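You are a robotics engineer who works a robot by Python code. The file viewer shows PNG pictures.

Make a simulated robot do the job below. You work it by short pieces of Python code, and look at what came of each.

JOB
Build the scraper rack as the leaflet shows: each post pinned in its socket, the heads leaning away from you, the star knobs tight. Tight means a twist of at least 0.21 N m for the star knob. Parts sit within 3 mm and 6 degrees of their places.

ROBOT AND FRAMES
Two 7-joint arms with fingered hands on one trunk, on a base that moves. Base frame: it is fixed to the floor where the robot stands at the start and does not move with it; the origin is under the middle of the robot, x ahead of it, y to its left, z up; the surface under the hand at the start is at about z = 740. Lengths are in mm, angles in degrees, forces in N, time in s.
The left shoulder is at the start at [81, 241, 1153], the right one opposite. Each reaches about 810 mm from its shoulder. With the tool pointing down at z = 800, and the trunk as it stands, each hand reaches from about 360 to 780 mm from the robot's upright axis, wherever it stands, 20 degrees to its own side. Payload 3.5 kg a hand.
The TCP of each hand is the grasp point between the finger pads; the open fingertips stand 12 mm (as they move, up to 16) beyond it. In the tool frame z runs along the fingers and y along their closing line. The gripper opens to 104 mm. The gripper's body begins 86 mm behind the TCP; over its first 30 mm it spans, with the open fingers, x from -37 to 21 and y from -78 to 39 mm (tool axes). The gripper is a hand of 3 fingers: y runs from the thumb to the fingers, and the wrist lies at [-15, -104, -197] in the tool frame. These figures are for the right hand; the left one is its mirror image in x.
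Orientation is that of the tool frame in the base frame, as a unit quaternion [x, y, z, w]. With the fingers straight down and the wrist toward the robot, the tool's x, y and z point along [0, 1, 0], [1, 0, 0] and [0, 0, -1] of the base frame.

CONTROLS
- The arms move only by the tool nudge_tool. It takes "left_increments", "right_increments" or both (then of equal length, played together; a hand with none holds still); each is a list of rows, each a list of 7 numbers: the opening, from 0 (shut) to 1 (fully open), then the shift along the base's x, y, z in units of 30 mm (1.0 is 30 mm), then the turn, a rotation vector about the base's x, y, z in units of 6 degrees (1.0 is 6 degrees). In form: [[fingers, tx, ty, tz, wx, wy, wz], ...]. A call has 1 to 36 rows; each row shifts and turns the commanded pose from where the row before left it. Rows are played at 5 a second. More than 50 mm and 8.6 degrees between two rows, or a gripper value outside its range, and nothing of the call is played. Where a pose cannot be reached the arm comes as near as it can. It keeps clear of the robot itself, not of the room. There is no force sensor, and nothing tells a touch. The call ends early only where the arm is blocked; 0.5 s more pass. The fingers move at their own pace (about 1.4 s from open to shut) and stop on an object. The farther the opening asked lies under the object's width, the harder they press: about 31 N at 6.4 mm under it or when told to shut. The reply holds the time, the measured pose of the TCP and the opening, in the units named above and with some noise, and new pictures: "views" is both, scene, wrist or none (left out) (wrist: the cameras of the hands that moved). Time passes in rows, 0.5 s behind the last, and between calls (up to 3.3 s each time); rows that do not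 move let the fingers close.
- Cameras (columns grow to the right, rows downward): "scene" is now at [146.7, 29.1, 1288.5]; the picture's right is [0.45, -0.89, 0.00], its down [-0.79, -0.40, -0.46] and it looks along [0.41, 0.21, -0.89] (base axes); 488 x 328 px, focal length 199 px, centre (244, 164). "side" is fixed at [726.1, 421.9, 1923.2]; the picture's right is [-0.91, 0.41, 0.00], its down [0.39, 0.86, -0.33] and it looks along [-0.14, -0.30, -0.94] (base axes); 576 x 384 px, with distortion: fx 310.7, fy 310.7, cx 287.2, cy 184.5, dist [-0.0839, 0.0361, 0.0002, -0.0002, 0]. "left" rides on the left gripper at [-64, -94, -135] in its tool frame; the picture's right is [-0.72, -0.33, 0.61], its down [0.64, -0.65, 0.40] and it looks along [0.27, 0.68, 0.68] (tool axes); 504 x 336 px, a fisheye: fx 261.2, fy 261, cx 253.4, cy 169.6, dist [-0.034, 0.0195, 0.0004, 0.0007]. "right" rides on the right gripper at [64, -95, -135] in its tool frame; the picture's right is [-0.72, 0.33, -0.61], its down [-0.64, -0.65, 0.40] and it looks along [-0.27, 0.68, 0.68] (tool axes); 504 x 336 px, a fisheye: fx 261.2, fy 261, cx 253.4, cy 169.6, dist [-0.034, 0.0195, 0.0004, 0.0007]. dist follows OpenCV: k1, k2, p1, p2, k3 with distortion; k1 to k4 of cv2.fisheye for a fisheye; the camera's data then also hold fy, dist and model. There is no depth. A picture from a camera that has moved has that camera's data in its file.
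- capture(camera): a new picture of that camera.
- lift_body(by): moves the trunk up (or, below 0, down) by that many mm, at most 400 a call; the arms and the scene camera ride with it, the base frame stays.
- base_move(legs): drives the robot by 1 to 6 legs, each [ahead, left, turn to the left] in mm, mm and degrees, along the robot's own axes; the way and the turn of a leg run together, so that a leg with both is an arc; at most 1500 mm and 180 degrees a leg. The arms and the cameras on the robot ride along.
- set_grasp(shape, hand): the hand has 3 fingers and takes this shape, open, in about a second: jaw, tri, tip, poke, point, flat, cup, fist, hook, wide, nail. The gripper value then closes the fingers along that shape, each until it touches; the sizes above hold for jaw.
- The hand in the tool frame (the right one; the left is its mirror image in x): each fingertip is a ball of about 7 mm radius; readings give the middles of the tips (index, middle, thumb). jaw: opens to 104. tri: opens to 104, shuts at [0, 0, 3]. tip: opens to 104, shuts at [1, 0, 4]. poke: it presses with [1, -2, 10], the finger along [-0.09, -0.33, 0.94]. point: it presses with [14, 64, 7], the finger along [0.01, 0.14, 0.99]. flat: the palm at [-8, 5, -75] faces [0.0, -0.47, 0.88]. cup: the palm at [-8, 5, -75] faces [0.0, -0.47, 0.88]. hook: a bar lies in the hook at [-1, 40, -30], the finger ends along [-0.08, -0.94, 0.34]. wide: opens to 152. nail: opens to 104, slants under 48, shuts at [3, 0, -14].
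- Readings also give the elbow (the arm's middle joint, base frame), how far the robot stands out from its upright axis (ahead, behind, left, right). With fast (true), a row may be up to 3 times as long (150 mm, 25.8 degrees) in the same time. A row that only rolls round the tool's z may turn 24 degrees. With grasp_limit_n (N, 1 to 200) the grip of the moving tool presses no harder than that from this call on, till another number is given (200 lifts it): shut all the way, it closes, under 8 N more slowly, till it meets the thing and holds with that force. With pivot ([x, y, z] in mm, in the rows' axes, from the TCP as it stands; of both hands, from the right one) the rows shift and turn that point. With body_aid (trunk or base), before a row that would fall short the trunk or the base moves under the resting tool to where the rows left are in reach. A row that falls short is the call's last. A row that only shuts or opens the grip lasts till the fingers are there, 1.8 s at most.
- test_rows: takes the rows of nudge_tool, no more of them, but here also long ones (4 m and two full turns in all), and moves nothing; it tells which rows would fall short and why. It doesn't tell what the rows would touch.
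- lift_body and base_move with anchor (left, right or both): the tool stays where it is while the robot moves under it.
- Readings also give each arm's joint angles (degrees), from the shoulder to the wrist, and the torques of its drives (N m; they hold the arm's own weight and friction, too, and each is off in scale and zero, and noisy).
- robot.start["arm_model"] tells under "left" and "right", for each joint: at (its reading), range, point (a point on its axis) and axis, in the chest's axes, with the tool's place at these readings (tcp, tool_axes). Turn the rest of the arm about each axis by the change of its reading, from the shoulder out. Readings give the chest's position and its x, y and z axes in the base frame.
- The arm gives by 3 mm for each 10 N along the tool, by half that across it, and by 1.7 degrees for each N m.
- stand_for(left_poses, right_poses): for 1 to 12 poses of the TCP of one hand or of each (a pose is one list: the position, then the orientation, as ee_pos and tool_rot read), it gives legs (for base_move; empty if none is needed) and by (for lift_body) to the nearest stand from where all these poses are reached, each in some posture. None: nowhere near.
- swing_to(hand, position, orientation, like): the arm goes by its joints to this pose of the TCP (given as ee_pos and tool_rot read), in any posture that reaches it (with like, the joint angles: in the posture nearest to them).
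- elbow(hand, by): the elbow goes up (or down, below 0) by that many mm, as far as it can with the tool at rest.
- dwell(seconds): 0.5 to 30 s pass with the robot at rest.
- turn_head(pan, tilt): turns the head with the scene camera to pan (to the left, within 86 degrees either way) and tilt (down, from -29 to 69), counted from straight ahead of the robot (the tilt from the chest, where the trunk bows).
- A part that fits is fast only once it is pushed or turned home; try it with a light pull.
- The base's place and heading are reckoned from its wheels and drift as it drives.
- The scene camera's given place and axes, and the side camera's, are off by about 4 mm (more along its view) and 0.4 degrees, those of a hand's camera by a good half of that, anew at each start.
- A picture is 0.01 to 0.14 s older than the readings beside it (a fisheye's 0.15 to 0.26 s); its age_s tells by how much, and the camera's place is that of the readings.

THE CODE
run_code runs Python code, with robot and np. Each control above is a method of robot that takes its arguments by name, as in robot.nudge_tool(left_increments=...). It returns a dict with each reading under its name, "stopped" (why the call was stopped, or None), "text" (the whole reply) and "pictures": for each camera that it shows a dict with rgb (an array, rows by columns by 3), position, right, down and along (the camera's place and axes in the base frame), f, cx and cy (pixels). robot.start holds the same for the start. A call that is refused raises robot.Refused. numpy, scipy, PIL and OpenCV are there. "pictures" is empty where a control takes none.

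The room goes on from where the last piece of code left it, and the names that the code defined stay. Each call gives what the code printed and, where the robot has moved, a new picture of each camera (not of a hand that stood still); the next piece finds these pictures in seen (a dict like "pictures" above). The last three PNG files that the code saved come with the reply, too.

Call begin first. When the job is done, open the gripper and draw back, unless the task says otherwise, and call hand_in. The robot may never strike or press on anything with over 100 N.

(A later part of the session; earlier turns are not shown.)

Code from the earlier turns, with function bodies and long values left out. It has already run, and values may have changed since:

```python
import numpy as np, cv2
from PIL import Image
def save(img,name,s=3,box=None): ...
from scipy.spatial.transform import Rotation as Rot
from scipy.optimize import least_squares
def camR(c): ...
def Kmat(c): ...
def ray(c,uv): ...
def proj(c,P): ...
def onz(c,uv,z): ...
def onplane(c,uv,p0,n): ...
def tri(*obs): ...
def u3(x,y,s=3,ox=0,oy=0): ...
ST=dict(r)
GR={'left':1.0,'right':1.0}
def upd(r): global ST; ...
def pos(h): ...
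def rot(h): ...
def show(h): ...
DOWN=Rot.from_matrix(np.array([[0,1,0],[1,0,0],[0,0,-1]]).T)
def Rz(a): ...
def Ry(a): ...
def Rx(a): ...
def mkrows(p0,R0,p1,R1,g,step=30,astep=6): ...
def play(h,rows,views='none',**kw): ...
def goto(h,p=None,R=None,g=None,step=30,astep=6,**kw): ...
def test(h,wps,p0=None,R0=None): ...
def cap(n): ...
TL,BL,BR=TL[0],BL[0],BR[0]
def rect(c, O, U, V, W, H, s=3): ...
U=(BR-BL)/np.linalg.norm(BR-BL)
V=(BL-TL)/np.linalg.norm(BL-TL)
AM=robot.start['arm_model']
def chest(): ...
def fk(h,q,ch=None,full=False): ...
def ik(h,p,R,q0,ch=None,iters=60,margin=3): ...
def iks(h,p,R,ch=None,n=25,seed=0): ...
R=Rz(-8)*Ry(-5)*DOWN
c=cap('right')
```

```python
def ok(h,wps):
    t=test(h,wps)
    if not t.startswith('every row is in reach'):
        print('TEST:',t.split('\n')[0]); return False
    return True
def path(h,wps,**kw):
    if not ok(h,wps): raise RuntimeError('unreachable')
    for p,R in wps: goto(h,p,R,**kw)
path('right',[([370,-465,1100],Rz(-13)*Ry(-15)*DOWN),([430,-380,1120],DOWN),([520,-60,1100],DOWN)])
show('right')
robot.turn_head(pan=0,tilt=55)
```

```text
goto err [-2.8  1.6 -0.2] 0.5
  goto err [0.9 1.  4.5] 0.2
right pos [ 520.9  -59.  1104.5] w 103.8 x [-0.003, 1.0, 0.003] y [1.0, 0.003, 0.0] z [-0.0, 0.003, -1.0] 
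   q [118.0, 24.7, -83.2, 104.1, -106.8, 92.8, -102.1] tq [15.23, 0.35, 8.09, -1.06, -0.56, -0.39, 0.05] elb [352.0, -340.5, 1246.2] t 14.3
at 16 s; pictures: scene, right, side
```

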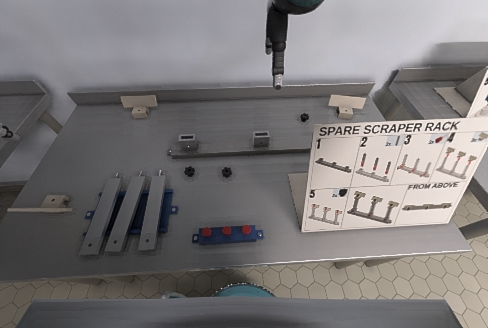

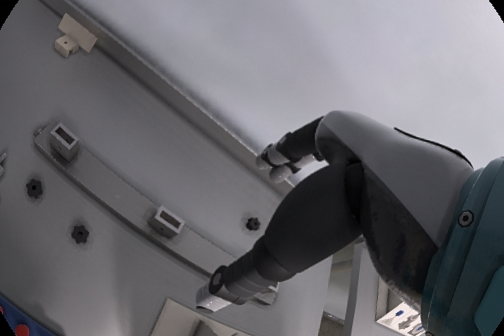

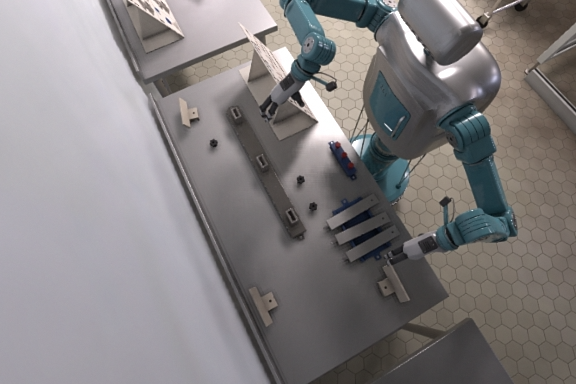

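```python
PICS={}
def cap(n,name=None):
    r=upd(robot.capture(camera=n)); c=dict(r['pictures'][n])
    if n in('left','right'):
        c['tp']=pos(n); c['tR']=rot(n); c['hand']=n
    if name: PICS[name]=c
    return c
c=cap('right','r1'); show('right')
path('right',[([560,90,1040],DOWN),([580,130,900],DOWN)])
show('right'); upd(robot.dwell(seconds=0.6))
c=cap('right','r2'); show('right'); save(c['rgb'],'a.png',3)
```

```text
right pos [ 520.9  -59.  1104.5] w 103.8 x [-0.003, 1.0, 0.003] y [1.0, 0.003, 0.0] z [-0.0, 0.003, -1.0] 
   q [118.0, 24.7, -83.2, 104.1, -106.8, 92.8, -102.1] tq [15.23, 0.35, 8.09, -1.06, -0.56, -0.39, 0.05] elb [352.0, -340.5, 1246.2] t 14.3
  goto err [-4.1 -3.  -1.6] 0.2
right pos [581.9 131.6 900.4] w 103.8 x [-0.003, 1.0, 0.004] y [1.0, 0.003, 0.001] z [0.001, 0.004, -1.0] 
   q [93.8, -14.1, -93.8, 57.6, -129.8, 75.0, -101.5] tq [17.18, -0.14, 6.06, 0.46, -0.55, -0.3, 0.05] elb [363.2, -139.6, 1120.6] t 18.9
right pos [582.  130.9 898.4] w 103.8 x [0.0, 1.0, -0.006] y [1.0, 0.0, 0.0] z [0.0, -0.006, -1.0] 
   q [93.9, -14.4, -94.0, 57.1, -129.8, 75.2, -101.8] tq [17.32, -0.13, 6.54, 0.23, -0.47, -0.29, -0.04] elb [362.9, -139.4, 1125.1] t 19.5
at 19 s; pictures: scene, right, side, a.png
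```

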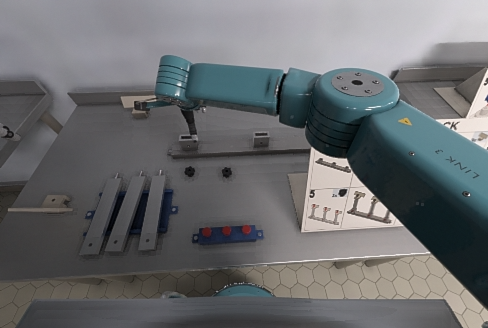

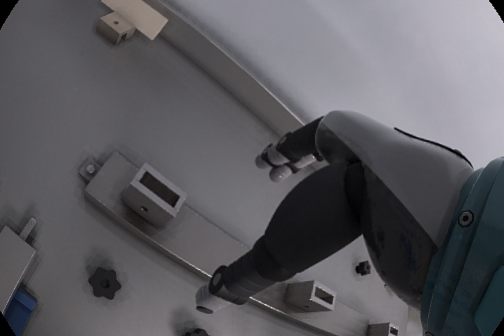

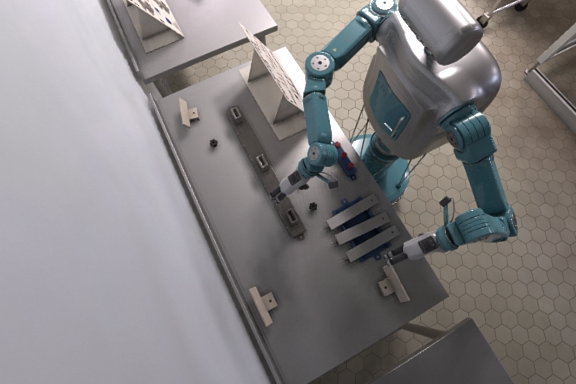

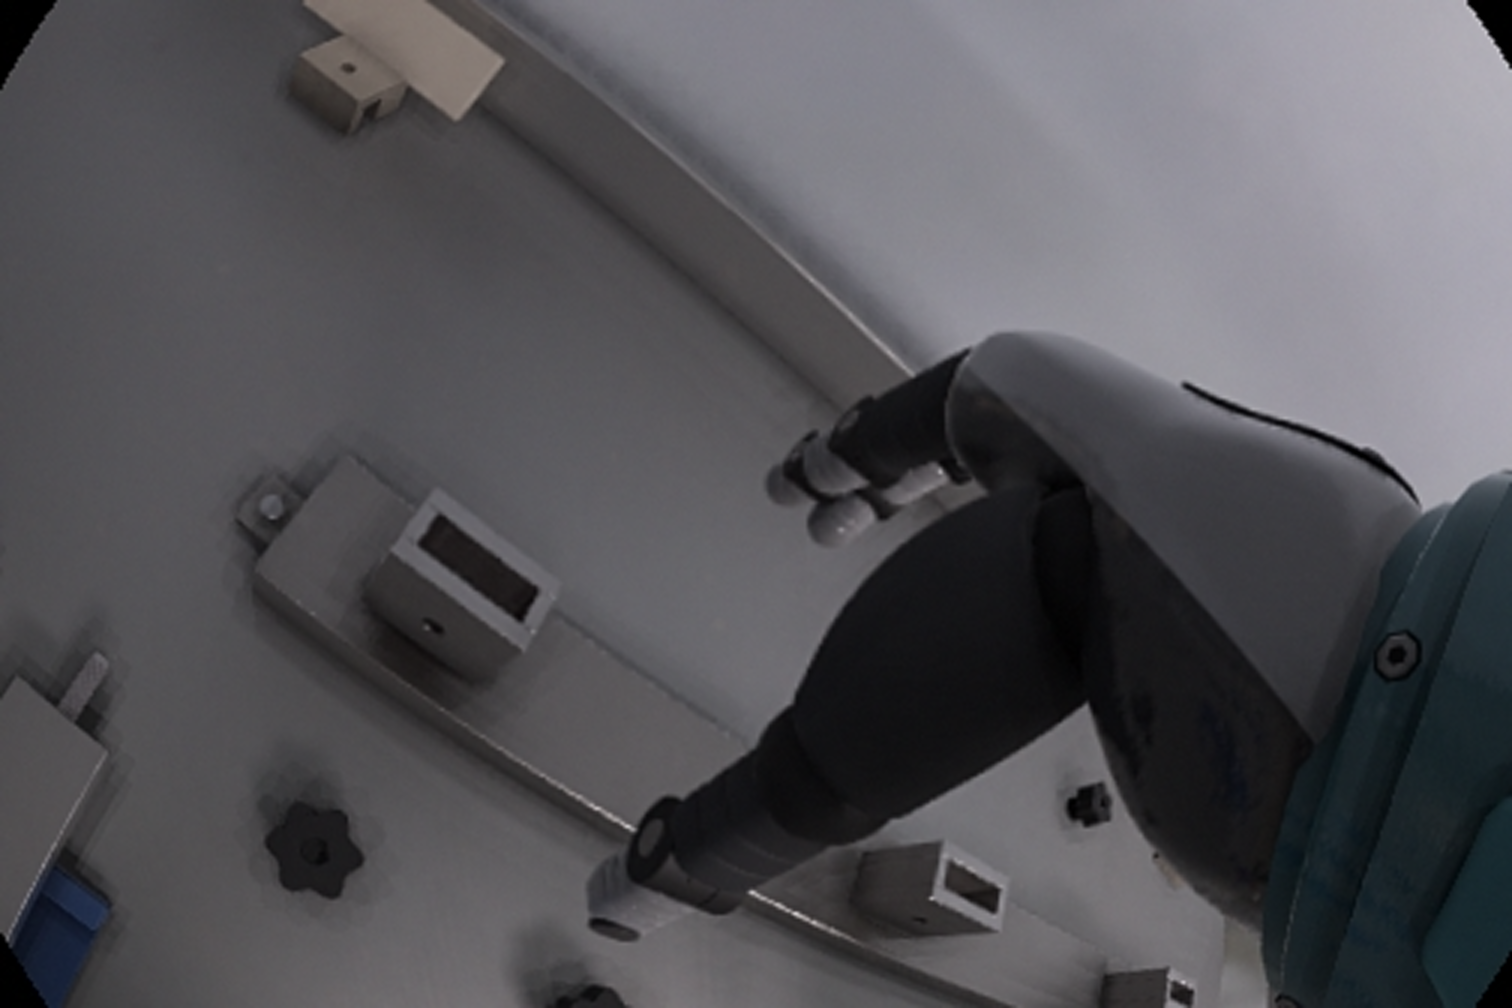

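```python
import time
def goto(h,p=None,R=None,g=None,step=30,astep=6,settle=3,fix=0,**kw):
    if p is None: p=pos(h)
    if R is None: R=rot(h)
    if g is None: g=GR[h]
    p=np.array(p,float)
    r=play(h,mkrows(pos(h),rot(h),p,R,g,step,astep)+[[g,0,0,0,0,0,0]]*settle,**kw)
    for i in range(fix):
        if r.get('stopped'): break
        if np.linalg.norm(pos(h)-p)>0.5 or (rot(h)*R.inv()).magnitude()*57.3>0.3:
            r=play(h,mkrows(pos(h),rot(h),p,R,g,step,astep)+[[g,0,0,0,0,0,0]]*2,**kw)
    e=pos(h)-p; ea=(rot(h)*R.inv()).magnitude()*57.3
    if np.linalg.norm(e)>3 or ea>1.5: print('  goto err',e,round(ea,1)); 
    return r
def path(h,wps,fix=0,**kw):
    if not ok(h,wps): raise RuntimeError('unreachable')
    rows=[];p0=pos(h);R0=rot(h); g=kw.pop('g',GR[h]); step=kw.pop('step',30); astep=kw.pop('astep',6)
    for p,R in wps:
        rows+=mkrows(p0,R0,p,R,g,step,astep); p0=np.array(p,float); R0=R
    r=play(h,rows+[[g,0,0,0,0,0,0]]*3,**kw)
    if fix and not r.get('stopped') and np.linalg.norm(pos(h)-p0)<8: goto(h,p0,R0,fix=fix-1,**kw)
    e=pos(h)-p0; ea=(rot(h)*R0.inv()).magnitude()*57.3
    if np.linalg.norm(e)>3 or ea>1.5: print('  path err',e,round(ea,1))
    return r
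for i in range(3):
    cap('right'); print(pos('right'),ST['right_tool_rot'])
for nm,p,R in [('r3',[630,120,870],DOWN),('r4',[550,130,850],Ry(-20)*DOWN),('r5',[600,150,880],Rz(45)*DOWN)]:
    try:
        path('right',[(p,R)]); c=cap('right',nm); show('right')
    except RuntimeError as e: print(e)
Image.fromarray(np.vstack([np.hstack([PICS['r2']['rgb'],PICS['r3']['rgb']]),np.hstack([PICS['r4']['rgb'],PICS.get('r5',c)['rgb']])])).save('a.png')
```

```text
[582.  130.9 898.4] [0.707, 0.707, -0.002, 0.002]
[582.  130.9 898.4] [0.707, 0.707, -0.002, 0.002]
[582.  130.9 898.4] [0.707, 0.707, -0.002, 0.002]
  path err [ 1.5  2.7 -0.8] 0.2
right pos [631.5 122.7 869.2] w 103.8 x [-0.003, 1.0, 0.003] y [1.0, 0.003, 0.0] z [-0.0, 0.003, -1.0] 
   q [90.2, -21.2, -94.2, 33.8, -127.9, 63.5, -114.2] tq [17.17, -0.77, 3.75, 0.51, -0.45, -0.44, 0.04] elb [347.3, -104.7, 1106.9] t 20.6
  path err [ 1.4 -2.9  1.6] 0.3
right pos [551.4 127.1 851.6] w 103.8 x [0.004, 1.0, 0.002] y [0.94, -0.004, 0.341] z [0.341, 0.001, -0.94] 
   q [82.4, -10.1, -100.4, 77.0, -162.7, 84.5, -80.8] tq [15.05, -1.14, 6.87, 1.34, -0.69, -0.02, 0.07] elb [356.3, -161.3, 1059.6] t 22.0
  path err [-3.6  1.   2.6] 0.2
right pos [596.4 151.  882.6] w 103.8 x [-0.708, 0.706, -0.004] y [0.706, 0.708, 0.002] z [0.004, -0.002, -1.0] 
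   q [89.3, -10.1, -87.6, 49.6, -112.2, 50.9, -161.0] tq [17.31, -0.59, 6.0, 1.13, -0.16, -0.69, 0.04] elb [368.5, -159.6, 1100.5] t 24.5
at 25 s; pictures: scene, right, side, a.png
```

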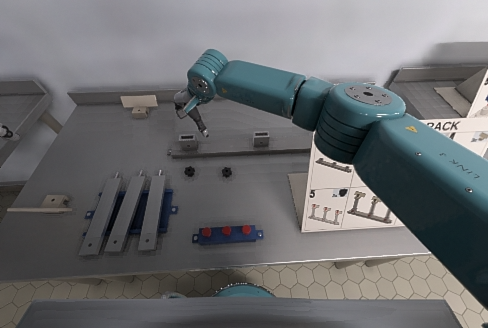

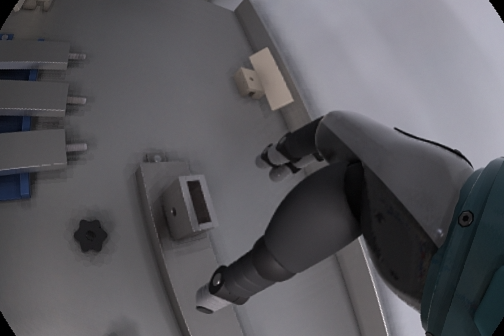

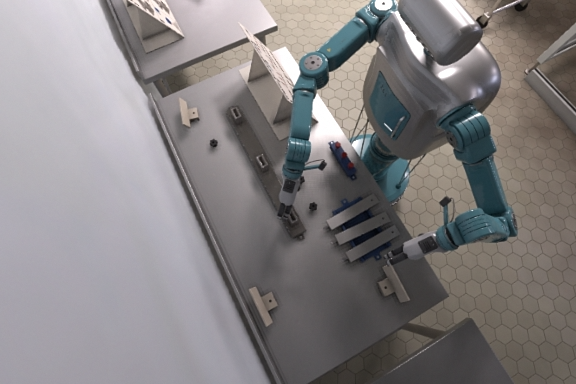

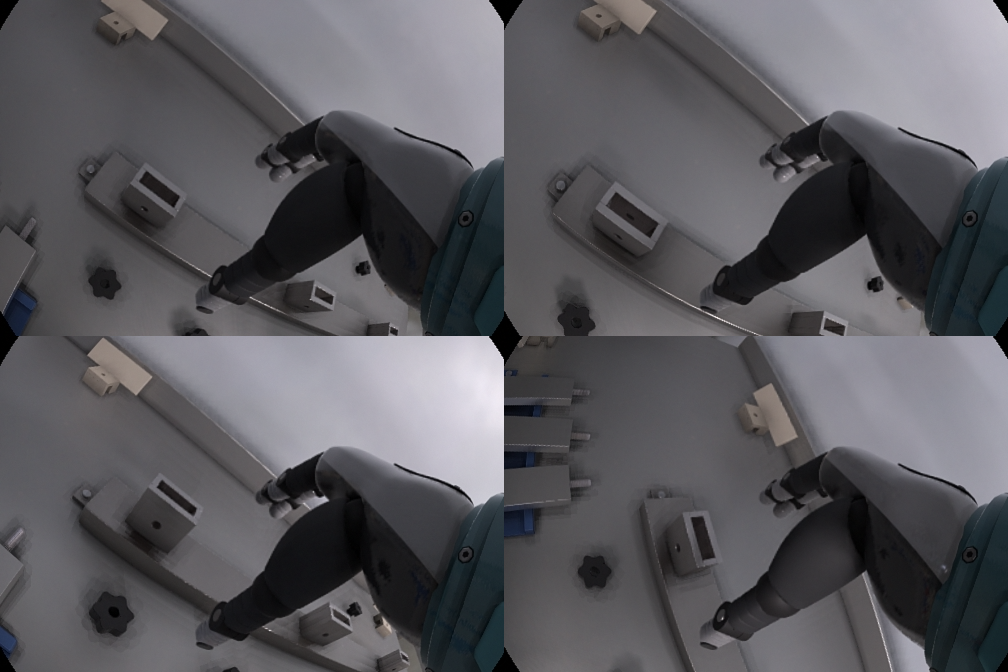

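```python
def crop(c,P,half=40,s=8,gain=None,marks=None,lines=None):
    uv=proj(c,P)[0] if len(P)==3 else np.array(P,float)
    x0=int(round(uv[0]))-half; y0=int(round(uv[1]))-half
    pad=cv2.copyMakeBorder(c['rgb'],300,300,300,300,cv2.BORDER_CONSTANT)
    im=pad[y0+300:y0+300+2*half,x0+300:x0+300+2*half].astype(np.float32)
    lo,hi=np.percentile(im,0.5),np.percentile(im,99.7)
    im=np.clip((im-lo*0.7)/(hi-lo*0.7+1),0,1)**0.8*255
    im=np.clip(cv2.resize(im,None,fx=s,fy=s,interpolation=cv2.INTER_CUBIC),0,255).astype(np.uint8).copy()
    f=lambda q:((q[0]-x0+.5)*s-.5,(q[1]-y0+.5)*s-.5)
    for t in range((x0//10+1)*10,x0+2*half,10):
        X=int(f((t,0))[0]); cv2.line(im,(X,0),(X,6),(255,255,0),1); 
        if t%20==0 or s>=6: cv2.putText(im,str(t),(X-12,18),0,0.4,(255,255,0),1)
    for t in range((y0//10+1)*10,y0+2*half,10):
        Y=int(f((0,t))[1]); cv2.line(im,(0,Y),(6,Y),(255,255,0),1); 
        if t%20==0 or s>=6: cv2.putText(im,str(t),(8,Y+4),0,0.4,(255,255,0),1)
    if marks is not None:
        for q in proj(c,marks):
            X,Y=f(q); cv2.circle(im,(int(X*16),int(Y*16)),40,(0,255,0),1,cv2.LINE_AA,4)
    if lines is not None:
        for L in lines:
            L=np.array(L,float)
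            if len(L)==2: L=np.linspace(L[0],L[1],8)
            q=np.array([f(a) for a in proj(c,L)])
            cv2.polylines(im,[(q*16).astype(np.int32)],False,(0,255,0),1,cv2.LINE_AA,4)
    print('crop origin',x0,y0,'s',s)
    return im
def sheet(ims,name,cols=2):
    while len(ims)%cols: ims=ims+[np.zeros_like(ims[0])]
    Image.fromarray(np.vstack([np.hstack(ims[i:i+cols]) for i in range(0,len(ims),cols)])).save(name)
sheet([crop(PICS[k],[603,183,805],half=48,s=7) for k in('r2','r3','r4','r5')],'a.png')
```

```text
crop origin 108 147 s 7
crop origin 77 172 s 7
crop origin 122 123 s 7
crop origin 146 159 s 7
at 25 s; pictures: a.png
```

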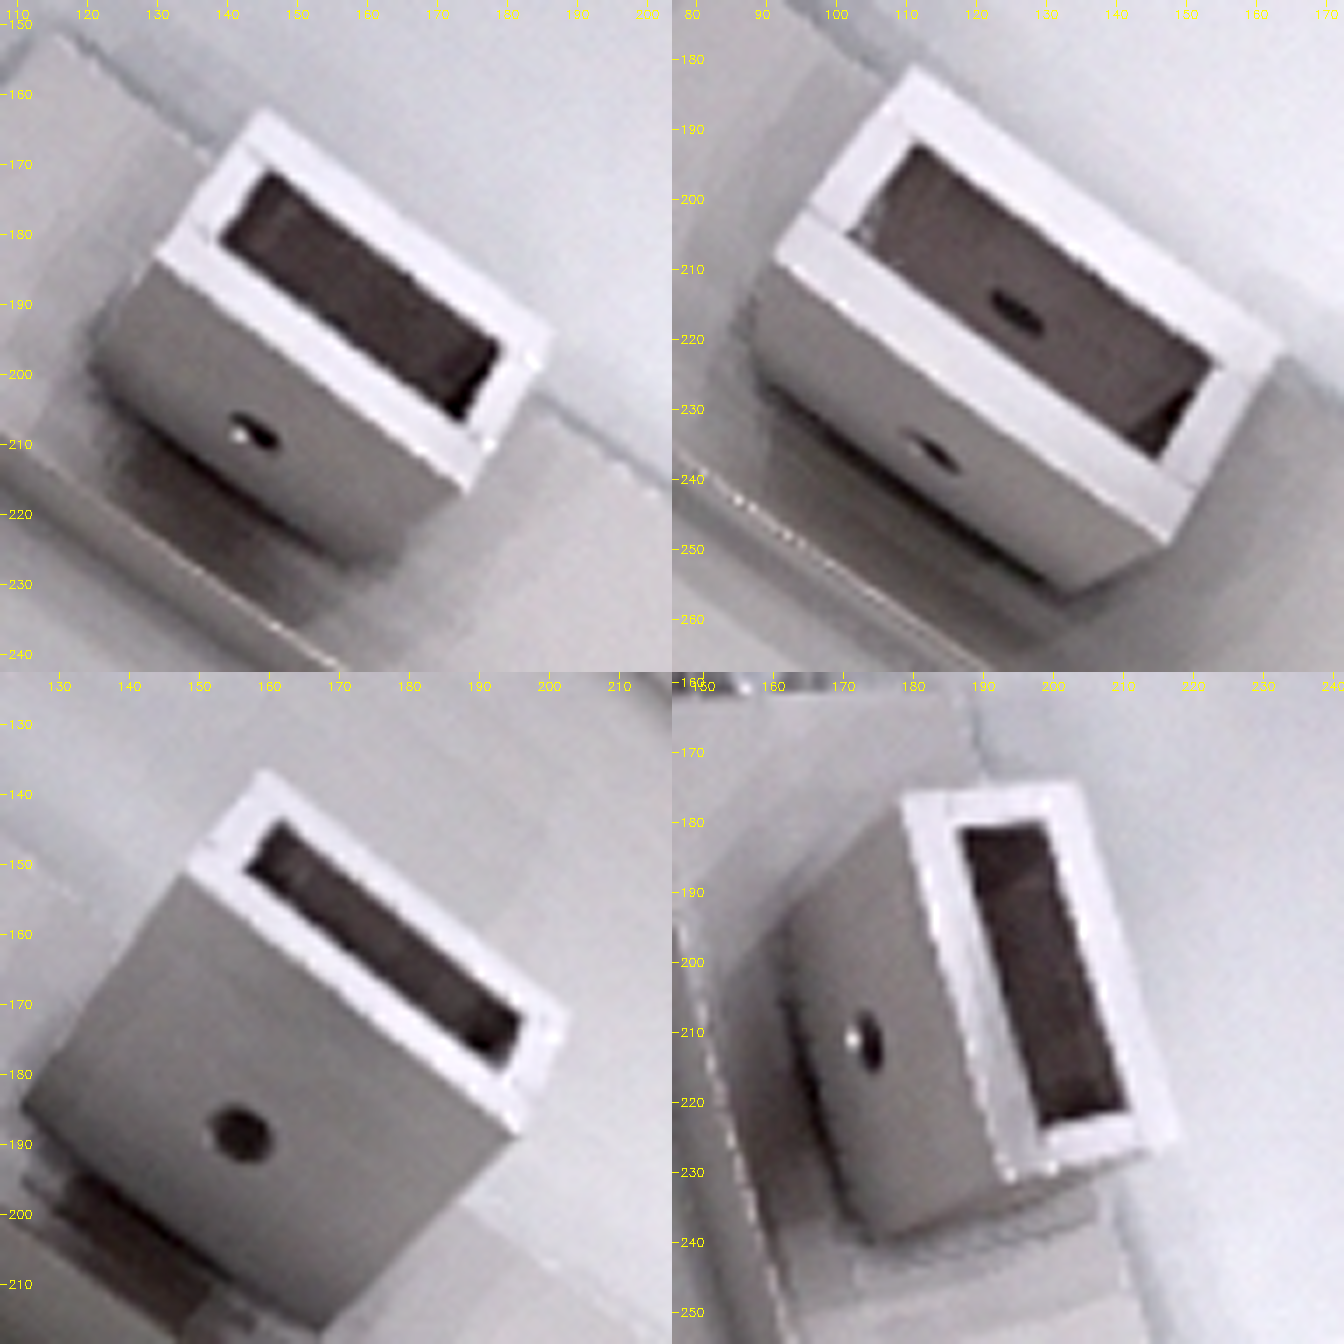

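```python
def cu(X,Y,org,s=7,W=672): 
    return ((X%W+.5)/s-.5+org[0],(Y%W+.5)/s-.5+org[1])
org={'r2':(108,147),'r3':(77,172),'r4':(122,123),'r5':(146,159)}
pts={'oFL':[(153,256),(773,257),(184,868),(899,792)],'oBL':[(261,107),(916,64),(264,768),(1077,779)],'oBR':[(556,333),(1284,345),(572,1018),(1183,1142)],'oFR':[(466,494),(1169,544),(519,1135),(1007,1181)],
'iFL':[(217,239),(848,233),(242,869),(957,828)],'iBL':[(270,168),(918,141),(282,818),(1045,820)],'iBR':[(504,346),(1216,365),(525,1018),(1130,1110)],'iFR':[(464,425),(1160,464),(501,1071),(1039,1127)],
'hole':[(254,431),(934,453),(241,1135),(866,1043)]}
PT={}
for k,v in pts.items():
    PT[k]=[(n,cu(*a,org[n])) for n,a in zip(org,v)]
    print(k,tri(*[(PICS[n],uv) for n,uv in PT[k]]))
for n in org:
    c=PICS[n]; print(c['tR'].inv().apply(c['position']-c['tp']), np.round(camR(c)@c['tR'].as_matrix(),4).tolist())
```

```text
oFL (array([587.7, 209.3, 817.5]), [0.7, 1.7, 0.3, 1.4])
oBL (array([615.8, 211.2, 817. ]), [0.8, 1.8, 0.3, 1.1])
oBR (array([618.4, 159.2, 817.1]), [1.2, 1.3, 0.5, 1.4])
oFR (array([591. , 157.8, 816.7]), [0.6, 1.5, 0.3, 1.1])
iFL (array([595.6, 204.4, 817.2]), [0.7, 1.2, 0.4, 1.5])
iBL (array([608.8, 205. , 817.7]), [0.7, 1.4, 0.2, 1.3])
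iBR (array([611.5, 164.4, 817. ]), [1.0, 1.5, 0.2, 1.3])
iFR (array([597.4, 163.6, 818. ]), [0.7, 1.7, 0.2, 1.8])
hole (array([589.7, 183.6, 789.3]), [1.0, 1.7, 0.3, 1.7])
[  64.9  -95.6 -136.2] [[-0.7179, 0.3278, -0.6141], [-0.6427, -0.6512, 0.4036], [-0.2677, 0.6845, 0.6781]]
[  63.   -94.4 -136.6] [[-0.7179, 0.3264, -0.6149], [-0.6415, -0.6533, 0.402], [-0.2706, 0.683, 0.6783]]
[  63.9  -95.6 -136.3] [[-0.7198, 0.3259, -0.613], [-0.6404, -0.6528, 0.4047], [-0.2683, 0.6839, 0.6785]]
[  64.8  -95.9 -134.1] [[-0.7183, 0.3271, -0.6141], [-0.6418, -0.6523, 0.4032], [-0.2687, 0.6838, 0.6784]]
at 25 s; pictures: none, as the robot has not moved
```

```python
np.set_printoptions(precision=2)
for i in range(8):
    upd(robot.dwell(seconds=0.5)); c=cap('right')
    print(pos('right'),ST['right_tool_rot'],c['position'],np.round(c['along'],4).tolist(),ST['chest position'],ST['robot x, y, heading'],fk('right',ST['right_joint angles'])[0])
```

```text
[596.5 150.8 882.5] [0.382, 0.924, 0.0, 0.002] [ 482.3  129.  1016.2] [0.6761, 0.2927, -0.6762] [61.0, -1.0, 1156.5] [0.7, 0.5, -0.0] [596.13 149.22 881.77]
[596.6 150.7 882.5] [0.383, 0.924, -0.001, 0.003] [ 482.4  129.  1016.2] [0.6763, 0.2924, -0.6761] [61.0, -1.0, 1156.5] [0.7, 0.5, -0.0] [596.13 149.22 881.77]
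[596.6 150.7 882.6] [0.383, 0.924, -0.001, 0.003] [ 482.4  129.  1016.2] [0.6763, 0.2924, -0.6761] [61.0, -1.0, 1156.5] [0.7, 0.5, -0.0] [596.13 149.22 881.77]
[596.5 150.7 882.6] [0.383, 0.924, -0.001, 0.003] [ 482.3  129.  1016.2] [0.6763, 0.2925, -0.6761] [61.0, -1.0, 1156.5] [0.7, 0.5, -0.0] [596.13 149.22 881.77]
[596.5 150.8 882.6] [0.383, 0.924, -0.001, 0.003] [ 482.3  129.  1016.2] [0.6763, 0.2925, -0.6761] [61.0, -1.0, 1156.5] [0.7, 0.5, -0.0] [596.13 149.22 881.77]
[596.5 150.7 882.6] [0.383, 0.924, -0.001, 0.003] [ 482.3  129.  1016.2] [0.6763, 0.2925, -0.6761] [61.0, -1.0, 1156.5] [0.7, 0.5, -0.0] [596.13 149.22 881.77]
[596.5 150.7 882.6] [0.383, 0.924, -0.001, 0.003] [ 482.4  129.  1016.2] [0.6763, 0.2925, -0.6761] [61.0, -1.0, 1156.5] [0.7, 0.5, -0.0] [596.13 149.22 881.77]
[596.5 150.7 882.6] [0.383, 0.924, -0.001, 0.003] [ 482.3  129.  1016.2] [0.6763, 0.2925, -0.6761] [61.0, -1.0, 1156.5] [0.7, 0.5, -0.0] [596.13 149.22 881.77]
at 29 s; pictures: scene, side
```

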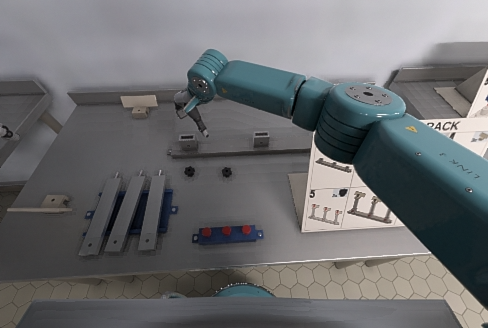

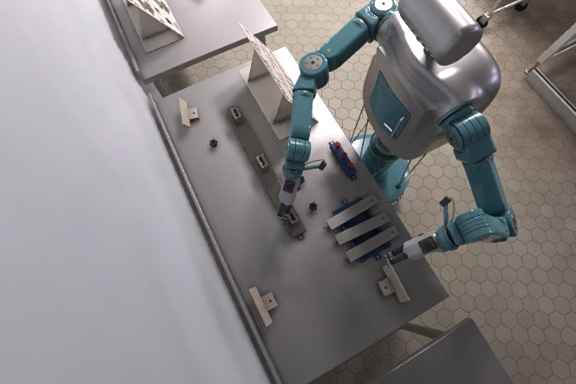

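```python
NOM={'right':(np.array([64,-95,-135.]),np.array([[-0.7185,0.3268,-0.614],[-0.6416,-0.6523,0.4034],[-0.2688,0.6838,0.6783]])),
     'left':(np.array([-64,-94,-135.]),np.array([[-0.7185,-0.3268,0.614],[0.6416,-0.6523,0.4034],[0.2688,0.6838,0.6783]]))}
def corr(c,x,mode=0):
    d=dict(c)
    if mode==0: P=np.array(c['position']); M=camR(c)
    else:
        P=c['tp']+c['tR'].apply(NOM[c['hand']][0]); M=NOM[c['hand']][1]@c['tR'].as_matrix().T
    d['position']=P+M.T@np.array(x[:3]); M2=Rot.from_rotvec(np.radians(x[3:6])).as_matrix()@M
    d['right'],d['down'],d['along']=M2
    return d
for mode in(0,1):
    def res(x):
        out=[]
        for k in PT:
            obs=[(corr(PICS[n],x,mode),uv) for n,uv in PT[k]]
            P,_=tri(*obs)
            for c,uv in obs: out+=list(proj(c,P)[0]-uv)
        return np.r_[out,x[:3]/2.5*0.3,x[3:]/0.25*0.3]
    s=least_squares(res,np.zeros(6)); print(mode,s.x,np.sqrt(np.mean(s.fun[:-6]**2)))
    for k in PT: print('  ',k,tri(*[(corr(PICS[n],s.x,mode),uv) for n,uv in PT[k]]))
```

```text
0 [-1.34 -1.87 -3.33  0.76 -0.85  0.12] 0.2425275218978567
   oFL (array([587.6 , 208.11, 817.52]), [0.4, 0.3, 0.2, 0.1])
   oBL (array([615.94, 209.65, 817.03]), [0.5, 0.5, 0.1, 0.3])
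   oBR (array([618.31, 157.02, 817.3 ]), [0.7, 0.2, 0.6, 0.1])
   oFR (array([590.44, 155.96, 817.01]), [0.6, 0.2, 0.1, 0.4])
   iFL (array([595.47, 203.04, 817.28]), [0.2, 0.3, 0.4, 0.1])
   iBL (array([608.85, 203.48, 817.8 ]), [0.2, 0.1, 0.2, 0.1])
   iBR (array([611.28, 162.41, 817.19]), [0.5, 0.4, 0.3, 0.1])
   iFR (array([597.03, 161.78, 818.17]), [0.3, 0.3, 0.2, 0.4])
   hole (array([589.39, 181.73, 789.16]), [0.4, 0.5, 0.1, 0.3])
1 [ 0.59  1.72  2.24 -0.18  0.78  0.12] 0.23905183237817465
   oFL (array([586.58, 209.35, 815.77]), [0.2, 0.2, 0.3, 0.4])
   oBL (array([614.48, 211.53, 814.87]), [0.1, 0.3, 0.2, 0.2])
   oBR (array([617.64, 159.94, 814.65]), [0.3, 0.4, 0.2, 0.2])
   oFR (array([590.32, 158.31, 814.67]), [0.7, 0.4, 0.3, 0.5])
   iFL (array([594.4 , 204.54, 815.39]), [0.4, 0.5, 0.4, 0.2])
   iBL (array([607.59, 205.27, 815.7 ]), [0.3, 0.3, 0.2, 0.1])
   iBR (array([610.66, 165.07, 814.67]), [0.2, 0.4, 0.2, 0.2])
   iFR (array([596.68, 164.13, 815.82]), [0.6, 0.1, 0.5, 0.3])
   hole (array([588.51, 184.03, 787.7 ]), [0.3, 0.2, 0.2, 0.6])
at 29 s; pictures: none, as the robot has not moved
```

```python
np.set_printoptions(precision=1)
LN=np.cross(V,U); LN/=np.linalg.norm(LN); LN*=-np.sign(LN[0]); print(LN)
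def leafdist(P):
    # distance of points to the leaflet (as a solid wedge from the sheet back to the stand's base)
    P=np.atleast_2d(P); Uh=U; Xh=np.cross([0,0,1],Uh); Xh/=np.linalg.norm(Xh); Xh*=np.sign(Xh[0])
    a=(P-BL)@Xh; b=(P-BL)@Uh; z=P[:,2]-740
    tri_=np.array([[0,0],[(TL-BL)@Xh,TL[2]-740],[182,0]])
    d2=np.array([max(0,-cv2.pointPolygonTest(tri_.astype(np.float32),(float(i),float(j)),True)) for i,j in zip(a,z)])
    db=np.maximum(0,np.maximum(-b,b-420)); return np.hypot(d2,db)
def spheres(h,q,ch=None):
    P,M,pts,axs=fk(h,q,ch,True); sg=1 if h=='right' else -1
    S=[]
    for t in np.linspace(0,1,5): S.append((pts[1]+(pts[3]-pts[1])*t,62))
    for t in np.linspace(0.2,1,5): S.append((pts[3]+(pts[5]-pts[3])*t,52))
    T=lambda v:P+M@(np.array(v)*[sg,1,1])
    for v,rr in [([-15,-75,-160],45),([-8,-40,-115],42),([-8,0,-80],36),([64,-95,-135],28),([25,-88,-145],15),([-3,35,-50],24),([0,-40,-60],20)]: S.append((T(v),rr))
    return np.array([s[0] for s in S]),np.array([s[1] for s in S])
def clear(h,q,ch=None):
    C,rr=spheres(h,q,ch)
    return dict(leaf=round(float((leafdist(C)-rr).min())),table=round(float((C[:,2]-rr-740).min())))
def pred(h,wps):
    q=np.array(ST[h+'_joint angles']); p0=pos(h);R0=rot(h); worst={}
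    for p,R in wps:
        p=np.array(p,float); w=(R*R0.inv()).as_rotvec(); n=int(max(1,np.linalg.norm(p-p0)/40,np.linalg.norm(w)/0.2))
        for t in np.arange(1,n+1)/n:
            q,e=ik(h,p0+(p-p0)*t,Rot.from_rotvec(w*t)*R0,q)
            for k,v in clear(h,q).items(): worst[k]=min(worst.get(k,1e9),v)
            worst['err']=max(worst.get('err',0),round(e))
        p0=p;R0=R
    return worst,q
print(clear('right',ST['right_joint angles']))
plan=[('r6',[560,200,900],Rz(20)*Rx(20)*DOWN),('r7',[560,120,900],Rz(-40)*DOWN),('r8',[560,60,920],Rz(-60)*DOWN),('r9',[590,20,930],Ry(-10)*DOWN),('r10',[600,-30,920],Rz(50)*DOWN),('r11',[520,60,960],Rz(20)*Ry(15)*DOWN)]
for nm,p,R in plan:
    w,q=pred('right',[(p,R)]); print(nm,w)
    if w['leaf']<40: continue
    try:
        path('right',[(p,R)]); c=cap('right',nm); print(clear('right',ST['right_joint angles']))
    except RuntimeError as e: print(e)
sheet([PICS[k[0]]['rgb'] for k in plan if k[0] in PICS],'a.png',3)
```

```text
[-0.9 -0.1  0.5]
{'leaf': 68, 'table': 168}
r6 {'leaf': 69, 'table': 177, 'err': 0}
{'leaf': 67, 'table': 181}
r7 {'leaf': 76, 'table': 182, 'err': 28}
TEST: right hand would fall short: row 2 (row 2: joint 2 at its end (1 is at the shoulder); short by 15.0 mm and 12.0 degrees; no clear posture reaches the last pose from here; it does with the base 100.0 mm ahead and 0.0 to the left; it does with the tool turned by [15.0, 1.0, 0.0] degrees about the base axes; with body_aid the robot looks for a place from which the rows are in reach)
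unreachable
r8 {'leaf': 73, 'table': 184, 'err': 8}
  path err [ 3.8  1.2 -3.3] 1.2
{'leaf': 122, 'table': 204}
r9 {'leaf': 82, 'table': 206, 'err': 0}
  path err [-2.7 -0.1  2.8] 0.4
{'leaf': 84, 'table': 223}
r10 {'leaf': 68, 'table': 206, 'err': 2}
  path err [-0.3  0.4 -3.3] 0.4
{'leaf': 69, 'table': 203}
r11 {'leaf': 91, 'table': 214, 'err': 0}
  path err [0.3 0.4 3.4] 0.5
{'leaf': 146, 'table': 238}
at 41 s; pictures: scene, right, side, a.png
```

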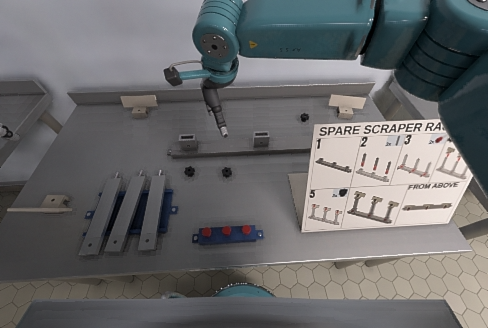

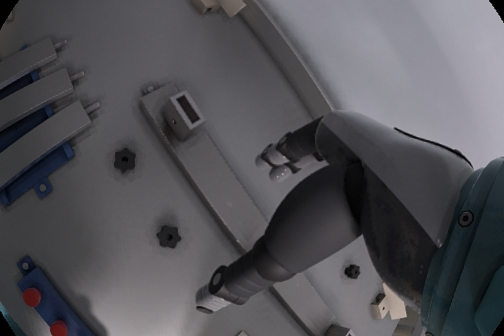

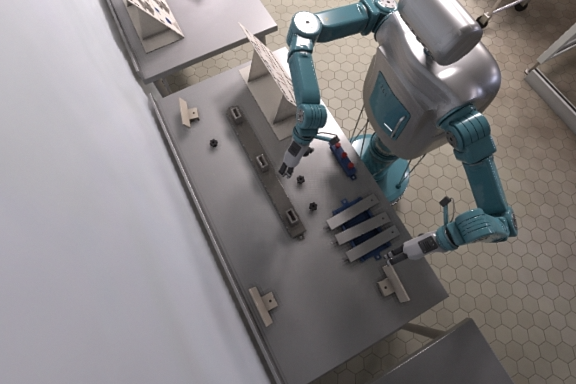

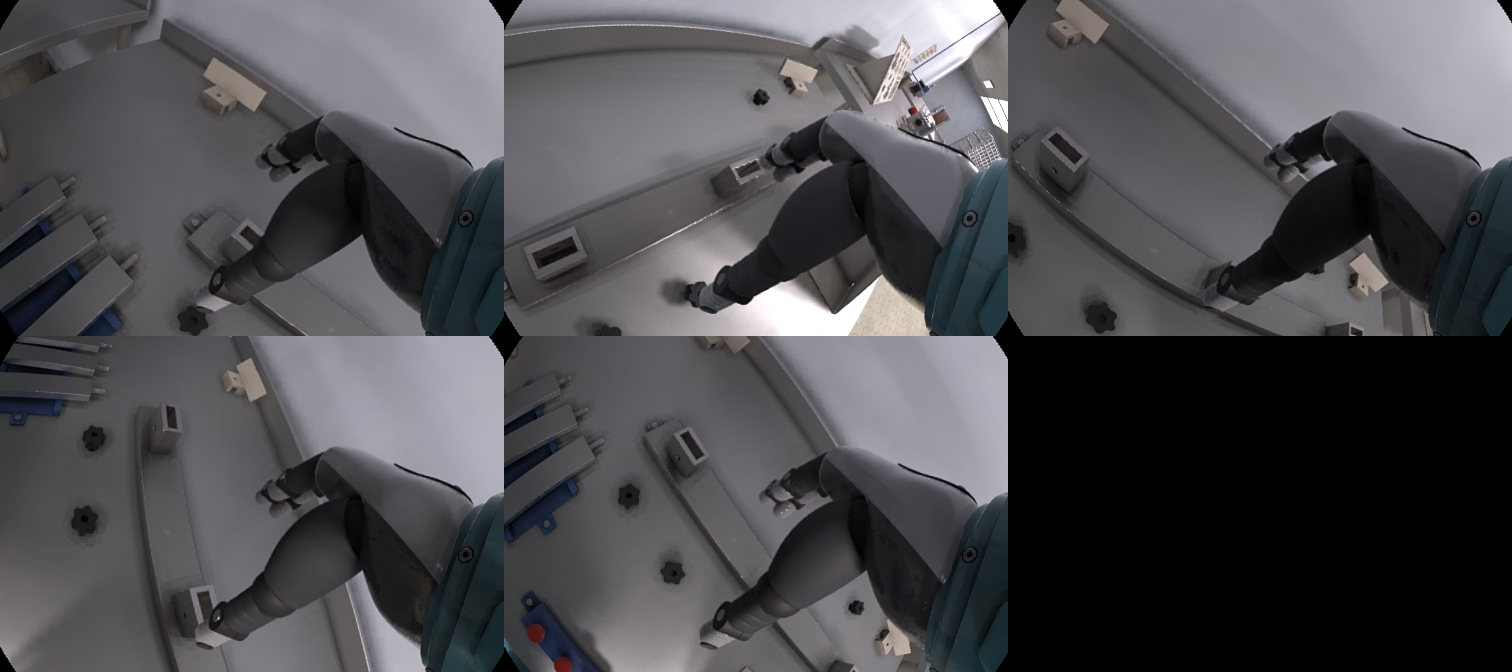

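```python
from scipy.ndimage import map_coordinates, gaussian_filter1d
def lum(c,ch=None):
    key='lum' if ch is None else 'lum'+str(ch)
    if key not in c:
        a=c['rgb'].astype(float); c[key]=a@np.array([.299,.587,.114]) if ch is None else a@np.array(ch,float)
    return c[key]
def find_edge(c,A,B,w=2.0,pol=0,n=None,ming=3.0,trim=0.12,ch=None,mask=None):
    # A,B 3D end points; pol: 3D vector pointing to the bright side, or 0
    A=np.array(A,float);B=np.array(B,float); I=lum(c,ch); qa,qb=proj(c,[A,B]); L=np.linalg.norm(qa-qb)
    if L<3: return []
    if n is None: n=int(np.clip(L/2.5,2,20))
    ts=np.linspace(trim,1-trim,n); P=A+np.outer(ts,B-A); q=proj(c,P); T=proj(c,P+(B-A)*1e-3)-q; T/=np.linalg.norm(T,axis=1)[:,None]
    N=np.c_[-T[:,1],T[:,0]]; out=[]; s=np.arange(-w-1.5,w+1.51,0.25)
    for i in range(n):
        if not(3<q[i,0]<I.shape[1]-4 and 3<q[i,1]<I.shape[0]-4): continue
        if mask is not None and mask[int(q[i,1]),int(q[i,0])]: continue
        pr=0
        for k in(-1,0,1):
            xy=q[i]+np.outer(s,N[i])+k*T[i]*0.8; pr=pr+map_coordinates(I,[xy[:,1],xy[:,0]],order=1)/3
        g=gaussian_filter1d(pr,2.0,order=1,mode='nearest')*4
        if np.ndim(pol)>0: g=g*np.sign((proj(c,P[i]+np.array(pol)*0.1)[0]-q[i])@N[i])
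        else: g=np.abs(g)
        m=np.abs(s)<=w; j=np.argmax(np.where(m,g,-1e9))
        if g[j]<ming or not(g[j]>=g[j-1] and g[j]>=g[j+1]): continue
        d=0.5*(g[j-1]-g[j+1])/(g[j-1]-2*g[j]+g[j+1]-1e-9)
        out.append((ts[i],q[i]+N[i]*(s[j]+d*0.25),N[i],g[j]))
    return out
def fit_edges(model,x0,names,ws=(3,2,1.5),prior=None,camf=None,verbose=True,fs=0.4):
    # model(x,name)->list of (A,B,pol[,ch]); camf(x,name)->camera
    x=np.array(x0,float)
    if camf is None: camf=lambda x,n:CC(PICS[n])
    for w in ws:
        obs={}
        for n in names:
            lum(PICS[n]); c=camf(x,n); o=[]
            for k,e in enumerate(model(x,n)):
                for t,uv,N,g in find_edge(c,e[0],e[1],w,e[2],ch=e[3] if len(e)>3 else None,mask=PICS[n].get('mask')): o.append((k,t,uv[0],uv[1],N[0],N[1]))
            obs[n]=np.array(o).reshape(-1,6)
        def parts(x):
            out={}
            for n in names:
                o=obs[n]
                if len(o)==0: out[n]=np.zeros(0); continue
                E=model(x,n); A=np.array([e[0] for e in E]);B=np.array([e[1] for e in E]); k=o[:,0].astype(int)
                q=proj(camf(x,n),A[k]+(B[k]-A[k])*o[:,1:2]); out[n]=((q-o[:,2:4])*o[:,4:6]).sum(1)
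            return out
        def res(x):
            r=np.concatenate(list(parts(x).values()))
            return np.r_[r,prior(x)] if prior else r
        s=least_squares(res,x,loss='soft_l1',f_scale=fs); x=s.x
    if verbose: print({n:(len(v),round(float(np.sqrt(np.mean(v**2))),2) if len(v) else 0) for n,v in parts(x).items()})
    try: sd_=np.sqrt(np.diag(np.linalg.inv(s.jac.T@s.jac)))*0.4
    except: sd_=None
    return x,sd_
def rect_edges(C,R,hx,hy,bright_out):
    ex=R.apply([1,0,0]);ey=R.apply([0,1,0]); s=1 if bright_out else -1; C=np.array(C,float)
    return [(C-ex*hx-ey*hy,C-ex*hx+ey*hy,-ex*s),(C+ex*hx-ey*hy,C+ex*hx+ey*hy,ex*s),(C-ex*hx-ey*hy,C+ex*hx-ey*hy,-ey*s),(C-ex*hx+ey*hy,C+ex*hx+ey*hy,ey*s)]
def sock_edges(C,yaw,d=(6.8,20.5,14,26)):
    return rect_edges(C,Rz(yaw),d[0],d[1],True)+rect_edges(C,Rz(yaw),d[2],d[3],False)
# hand mask for open jaw
mk=np.zeros((336,504),np.uint8)
cv2.fillPoly(mk,[np.array([(190,285),(250,235),(265,200),(250,160),(270,138),(330,105),(400,118),(504,150),(504,336),(410,336),(360,245),(250,308),(200,318)])],1)
RN=['r1','r2','r3','r4','r5','r8','r9','r10','r11']
for n in RN: PICS[n]['mask']=mk
out={}
for mode,x0 in((0,[-1.3,-1.9,-3.3,.76,-.85,.12,603,182.7,817.4,3.3,6.8,20.5,14,26]),(1,[.6,1.7,2.2,-.18,.78,.12,602.3,184.7,815.3,3.3,6.8,20.5,14,26])):
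    x,sd_=fit_edges(lambda x,n:sock_edges(x[6:9],x[9],x[10:14]),x0,RN,ws=(4,3,2,1.5),prior=lambda x:np.r_[x[:3]/2.5,x[3:6]/0.4]*0.4,camf=lambda x,n:corr(PICS[n],x,mode))
    print(mode,np.round(x,2).tolist(),np.round(sd_,2).tolist()); out[mode]=x
```

```text
{'r1': (43, 0.68), 'r2': (104, 0.3), 'r3': (118, 0.23), 'r4': (94, 0.22), 'r5': (30, 0.25), 'r8': (112, 0.1), 'r9': (89, 0.16), 'r10': (53, 0.28), 'r11': (72, 0.33)}
0 [0.55, -5.46, -4.07, 0.74, -0.18, 0.22, 604.52, 185.92, 818.89, 3.17, 7.02, 20.71, 14.14, 26.23] [0.3, 0.34, 0.24, 0.05, 0.05, 0.03, 0.11, 0.07, 0.23, 0.11, 0.03, 0.06, 0.03, 0.05]
{'r1': (50, 0.3), 'r2': (104, 0.57), 'r3': (118, 0.2), 'r4': (97, 0.42), 'r5': (103, 0.29), 'r8': (112, 0.24), 'r9': (89, 0.28), 'r10': (52, 0.73), 'r11': (71, 0.16)}
1 [2.19, -0.78, 0.56, 0.12, 0.45, -0.29, 603.95, 185.13, 817.57, 3.15, 6.93, 20.42, 13.98, 25.87] [0.33, 0.35, 0.26, 0.05, 0.04, 0.03, 0.12, 0.08, 0.26, 0.11, 0.03, 0.07, 0.03, 0.06]
at 41 s; pictures: none, as the robot has not moved
```

```python
np.set_printoptions(precision=2)
for n in ['r1','r2','r3','r4','r5','r6','r8','r9','r10','r11']:
    c=PICS[n]; 
    M=NOM['right'][1]@c['tR'].as_matrix().T
    print(n,c['tp'],'base diff',c['position']-c['tp']-c['tR'].apply(NOM['right'][0]),'tool',c['tR'].inv().apply(c['position']-c['tp']),'rot',Rot.from_matrix(camR(c).T@M).as_rotvec(degrees=True))
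for n in RN:
    o=[]
    for mode in (0,1):
        x=out[mode]
        y,_=fit_edges(lambda y,n:sock_edges(y[:3],x[9],x[10:14]),x[6:9],[n],ws=(4,3,2,1.5),camf=lambda y,n:corr(PICS[n],x,mode),prior=lambda y:(y[:3]-x[6:9])*[.01,.01,100],verbose=False)
        o.append(y-x[6:9])
    print(n,o)
```

```text
r1 [ 520.9  -59.  1104.5] base diff [ 0.98 -0.05 -0.28] tool [  63.95  -94.02 -134.72] rot [-0.   -0.04 -0.15]
r2 [582.  130.9 898.4] base diff [-0.6   0.94  1.16] tool [  64.93  -95.6  -136.17] rot [-0.   -0.02  0.1 ]
r3 [631.5 122.7 869.2] base diff [ 0.58 -1.05  1.62] tool [  62.95  -94.42 -136.62] rot [-0.09  0.04 -0.06]
r4 [551.4 127.1 851.6] base diff [-0.99 -0.13  0.98] tool [  63.87  -95.6  -136.26] rot [ 0.1  -0.02 -0.02]
r5 [596.4 151.  882.6] base diff [-1.2  -0.03 -0.92] tool [  64.83  -95.87 -134.09] rot [-0.01  0.    0.01]
r6 [559.8 199.4 900.1] base diff [ 1.62 -1.53 -1.79] tool [  61.51  -94.   -134.03] rot [-0.07 -0.09  0.07]
r8 [563.8  61.2 916.7] base diff [-0.19 -1.32  0.89] tool [  63.16  -93.97 -135.9 ] rot [-0.04  0.02  0.03]
r9 [587.3  19.9 932.8] base diff [ 1.5  -0.56 -0.43] tool [  63.44  -93.6  -134.31] rot [ 0.25  0.04 -0.1 ]
r10 [599.7 -29.6 916.7] base diff [ 0.85 -0.25  1.92] tool [  63.21  -94.64 -136.92] rot [ 0.15  0.05 -0.08]
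r11 [520.3  60.4 963.4] base diff [ 0.35  1.01 -1.31] tool [  64.84  -94.01 -133.91] rot [ 0.14 -0.01 -0.06]
r1 [array([ 0.13, -3.63, -0.  ]), array([0.47, 0.64, 0.  ])]
r2 [array([-0.21,  0.39,  0.  ]), array([ 0.29, -0.89, -0.  ])]
r3 [array([ 0.04, -0.23,  0.  ]), array([-0.02,  0.18, -0.  ])]
r4 [array([ 0.06, -0.14,  0.  ]), array([ 0.05, -0.78, -0.  ])]
r5 [array([-2.76, -0.07, -0.  ]), array([-0.17,  0.31,  0.  ])]
r8 [array([ 0.05, -0.02, -0.  ]), array([-0.07,  0.34,  0.  ])]
r9 [array([-0.06, -0.01, -0.  ]), array([ 0.05, -0.42,  0.  ])]
r10 [array([ 0.4 ,  0.16, -0.  ]), array([-0.72, -1.93, -0.  ])]
r11 [array([-0.08,  0.68, -0.  ]), array([ 0.18, -0.15, -0.  ])]
at 41 s; pictures: none, as the robot has not moved
```

```python
# per-image measurement of socket L (free 3D position + yaw), then use projected corner pixels as measurements
MEAS={}
x=out[1]
for n in RN:
    y,_=fit_edges(lambda y,n:sock_edges(y[:3],y[3],x[10:14]),x[6:10],[n],ws=(4,3,2,1.5),camf=lambda y,n:corr(PICS[n],x,1),prior=lambda y:(y-x[6:10])*[.01,.01,.01,.05],verbose=False)
    E=sock_edges(y[:3],y[3],x[10:14]); MEAS[n]=proj(corr(PICS[n],x,1),[E[0][0],E[0][1],E[1][0],E[1][1]])
def blob(c,P,rad,dark=True,ch=None):
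    uv=proj(c,P)[0]; I=lum(c,ch); rp=rad*c['f']/np.linalg.norm(P-c['position'])
    if not(rp<uv[0]<504-rp and rp<uv[1]<336-rp): return None
    yy,xx=np.mgrid[:I.shape[0],:I.shape[1]]
    for it in range(3):
        m=np.hypot(xx-uv[0],yy-uv[1])<rp; v=I[m]; lo,hi=np.percentile(v,10),np.percentile(v,85)
        w=np.clip(((lo+hi)/2-I)/(0.4*(hi-lo))+0.5,0,1)*m
        uv=np.array([(w*xx).sum(),(w*yy).sum()])/w.sum()
    return uv
for mode in(0,1):
    def res(z):
        E=sock_edges(z[6:9],z[9],x[10:14]); P=[E[0][0],E[0][1],E[1][0],E[1][1]]
        return np.r_[np.concatenate([(proj(corr(PICS[n],z,mode),P)-MEAS[n]).ravel() for n in RN]),z[:3]/2.5*.5,z[3:6]/.4*.5]
    s=least_squares(res,x[:10]); print(mode,s.x,np.round(s.fun[:-6].reshape(len(RN),4,2).mean(1),1).tolist(),np.sqrt(np.mean(s.fun[:-6]**2)))
```

```text
0 [  1.64  -1.89  -1.75   0.33   0.29   0.12 603.18 184.91 817.79   3.35] [[-0.5, -0.4], [0.3, 0.5], [-1.2, 0.0], [-0.2, -0.0], [1.4, -0.4], [0.5, -0.6], [-0.3, 0.1], [-0.6, -0.1], [0.5, 0.7]] 0.6049480709017626
1 [  0.9   -0.12   0.33  -0.07   0.27  -0.16 603.76 185.19 816.97   3.33] [[-0.2, 0.4], [-0.8, -0.2], [0.5, 0.2], [-0.5, -0.2], [0.3, 0.5], [0.4, -0.2], [-0.2, -0.3], [0.6, -0.6], [-0.1, 0.3]] 0.4004614352839725
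at 41 s; pictures: none, as the robot has not moved
```

```python
np.set_printoptions(precision=1)
CAL={'right':np.array([0.9,-0.12,0.33,-0.07,0.27,-0.16]),'left':np.zeros(6)}
def CC(c): return corr(c,CAL[c['hand']],1) if 'hand' in c else c
for nm,p,R in [('p1',[420,20,900],Rz(30)*Ry(10)*DOWN),('p2',[370,10,870],Rz(45)*DOWN),('p3',[350,-10,850],Rz(80)*DOWN)]:
    w,q=pred('right',[(p,R)]); print(nm,w)
    if w['leaf']<40: continue
    try:
        path('right',[(p,R)]); c=cap('right',nm); print(clear('right',ST['right_joint angles']))
    except RuntimeError as e: print(e)
show('right')
sheet([crop(CC(PICS[k]),[310,42,790],half=110,s=3) for k in ('p1','p2','p3') if k in PICS],'a.png',2)
```

```text
p1 {'leaf': 118, 'table': 179, 'err': 0}
  path err [ 0.9  3.3 -1.4] 0.4
{'leaf': 116, 'table': 177}
p2 {'leaf': 118, 'table': 156, 'err': 0}
  path err [-2.9 -4.9  0.5] 0.2
{'leaf': 120, 'table': 156}
p3 {'leaf': 81, 'table': 136, 'err': 0}
{'leaf': 80, 'table': 134}
right pos [350.3  -9.9 849.4] w 103.8 x [-0.985, 0.175, 0.002] y [0.175, 0.985, -0.002] z [-0.002, -0.002, -1.0] 
   q [112.4, 25.3, -127.1, 126.1, -128.0, 25.4, -137.8] tq [13.63, -0.13, 6.97, 0.65, -0.08, -0.49, 0.05] elb [356.9, -350.6, 1198.5] t 45.9
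crop origin -24 148 s 3
crop origin 17 99 s 3
crop origin 74 57 s 3
at 46 s; pictures: scene, right, side, a.png
```

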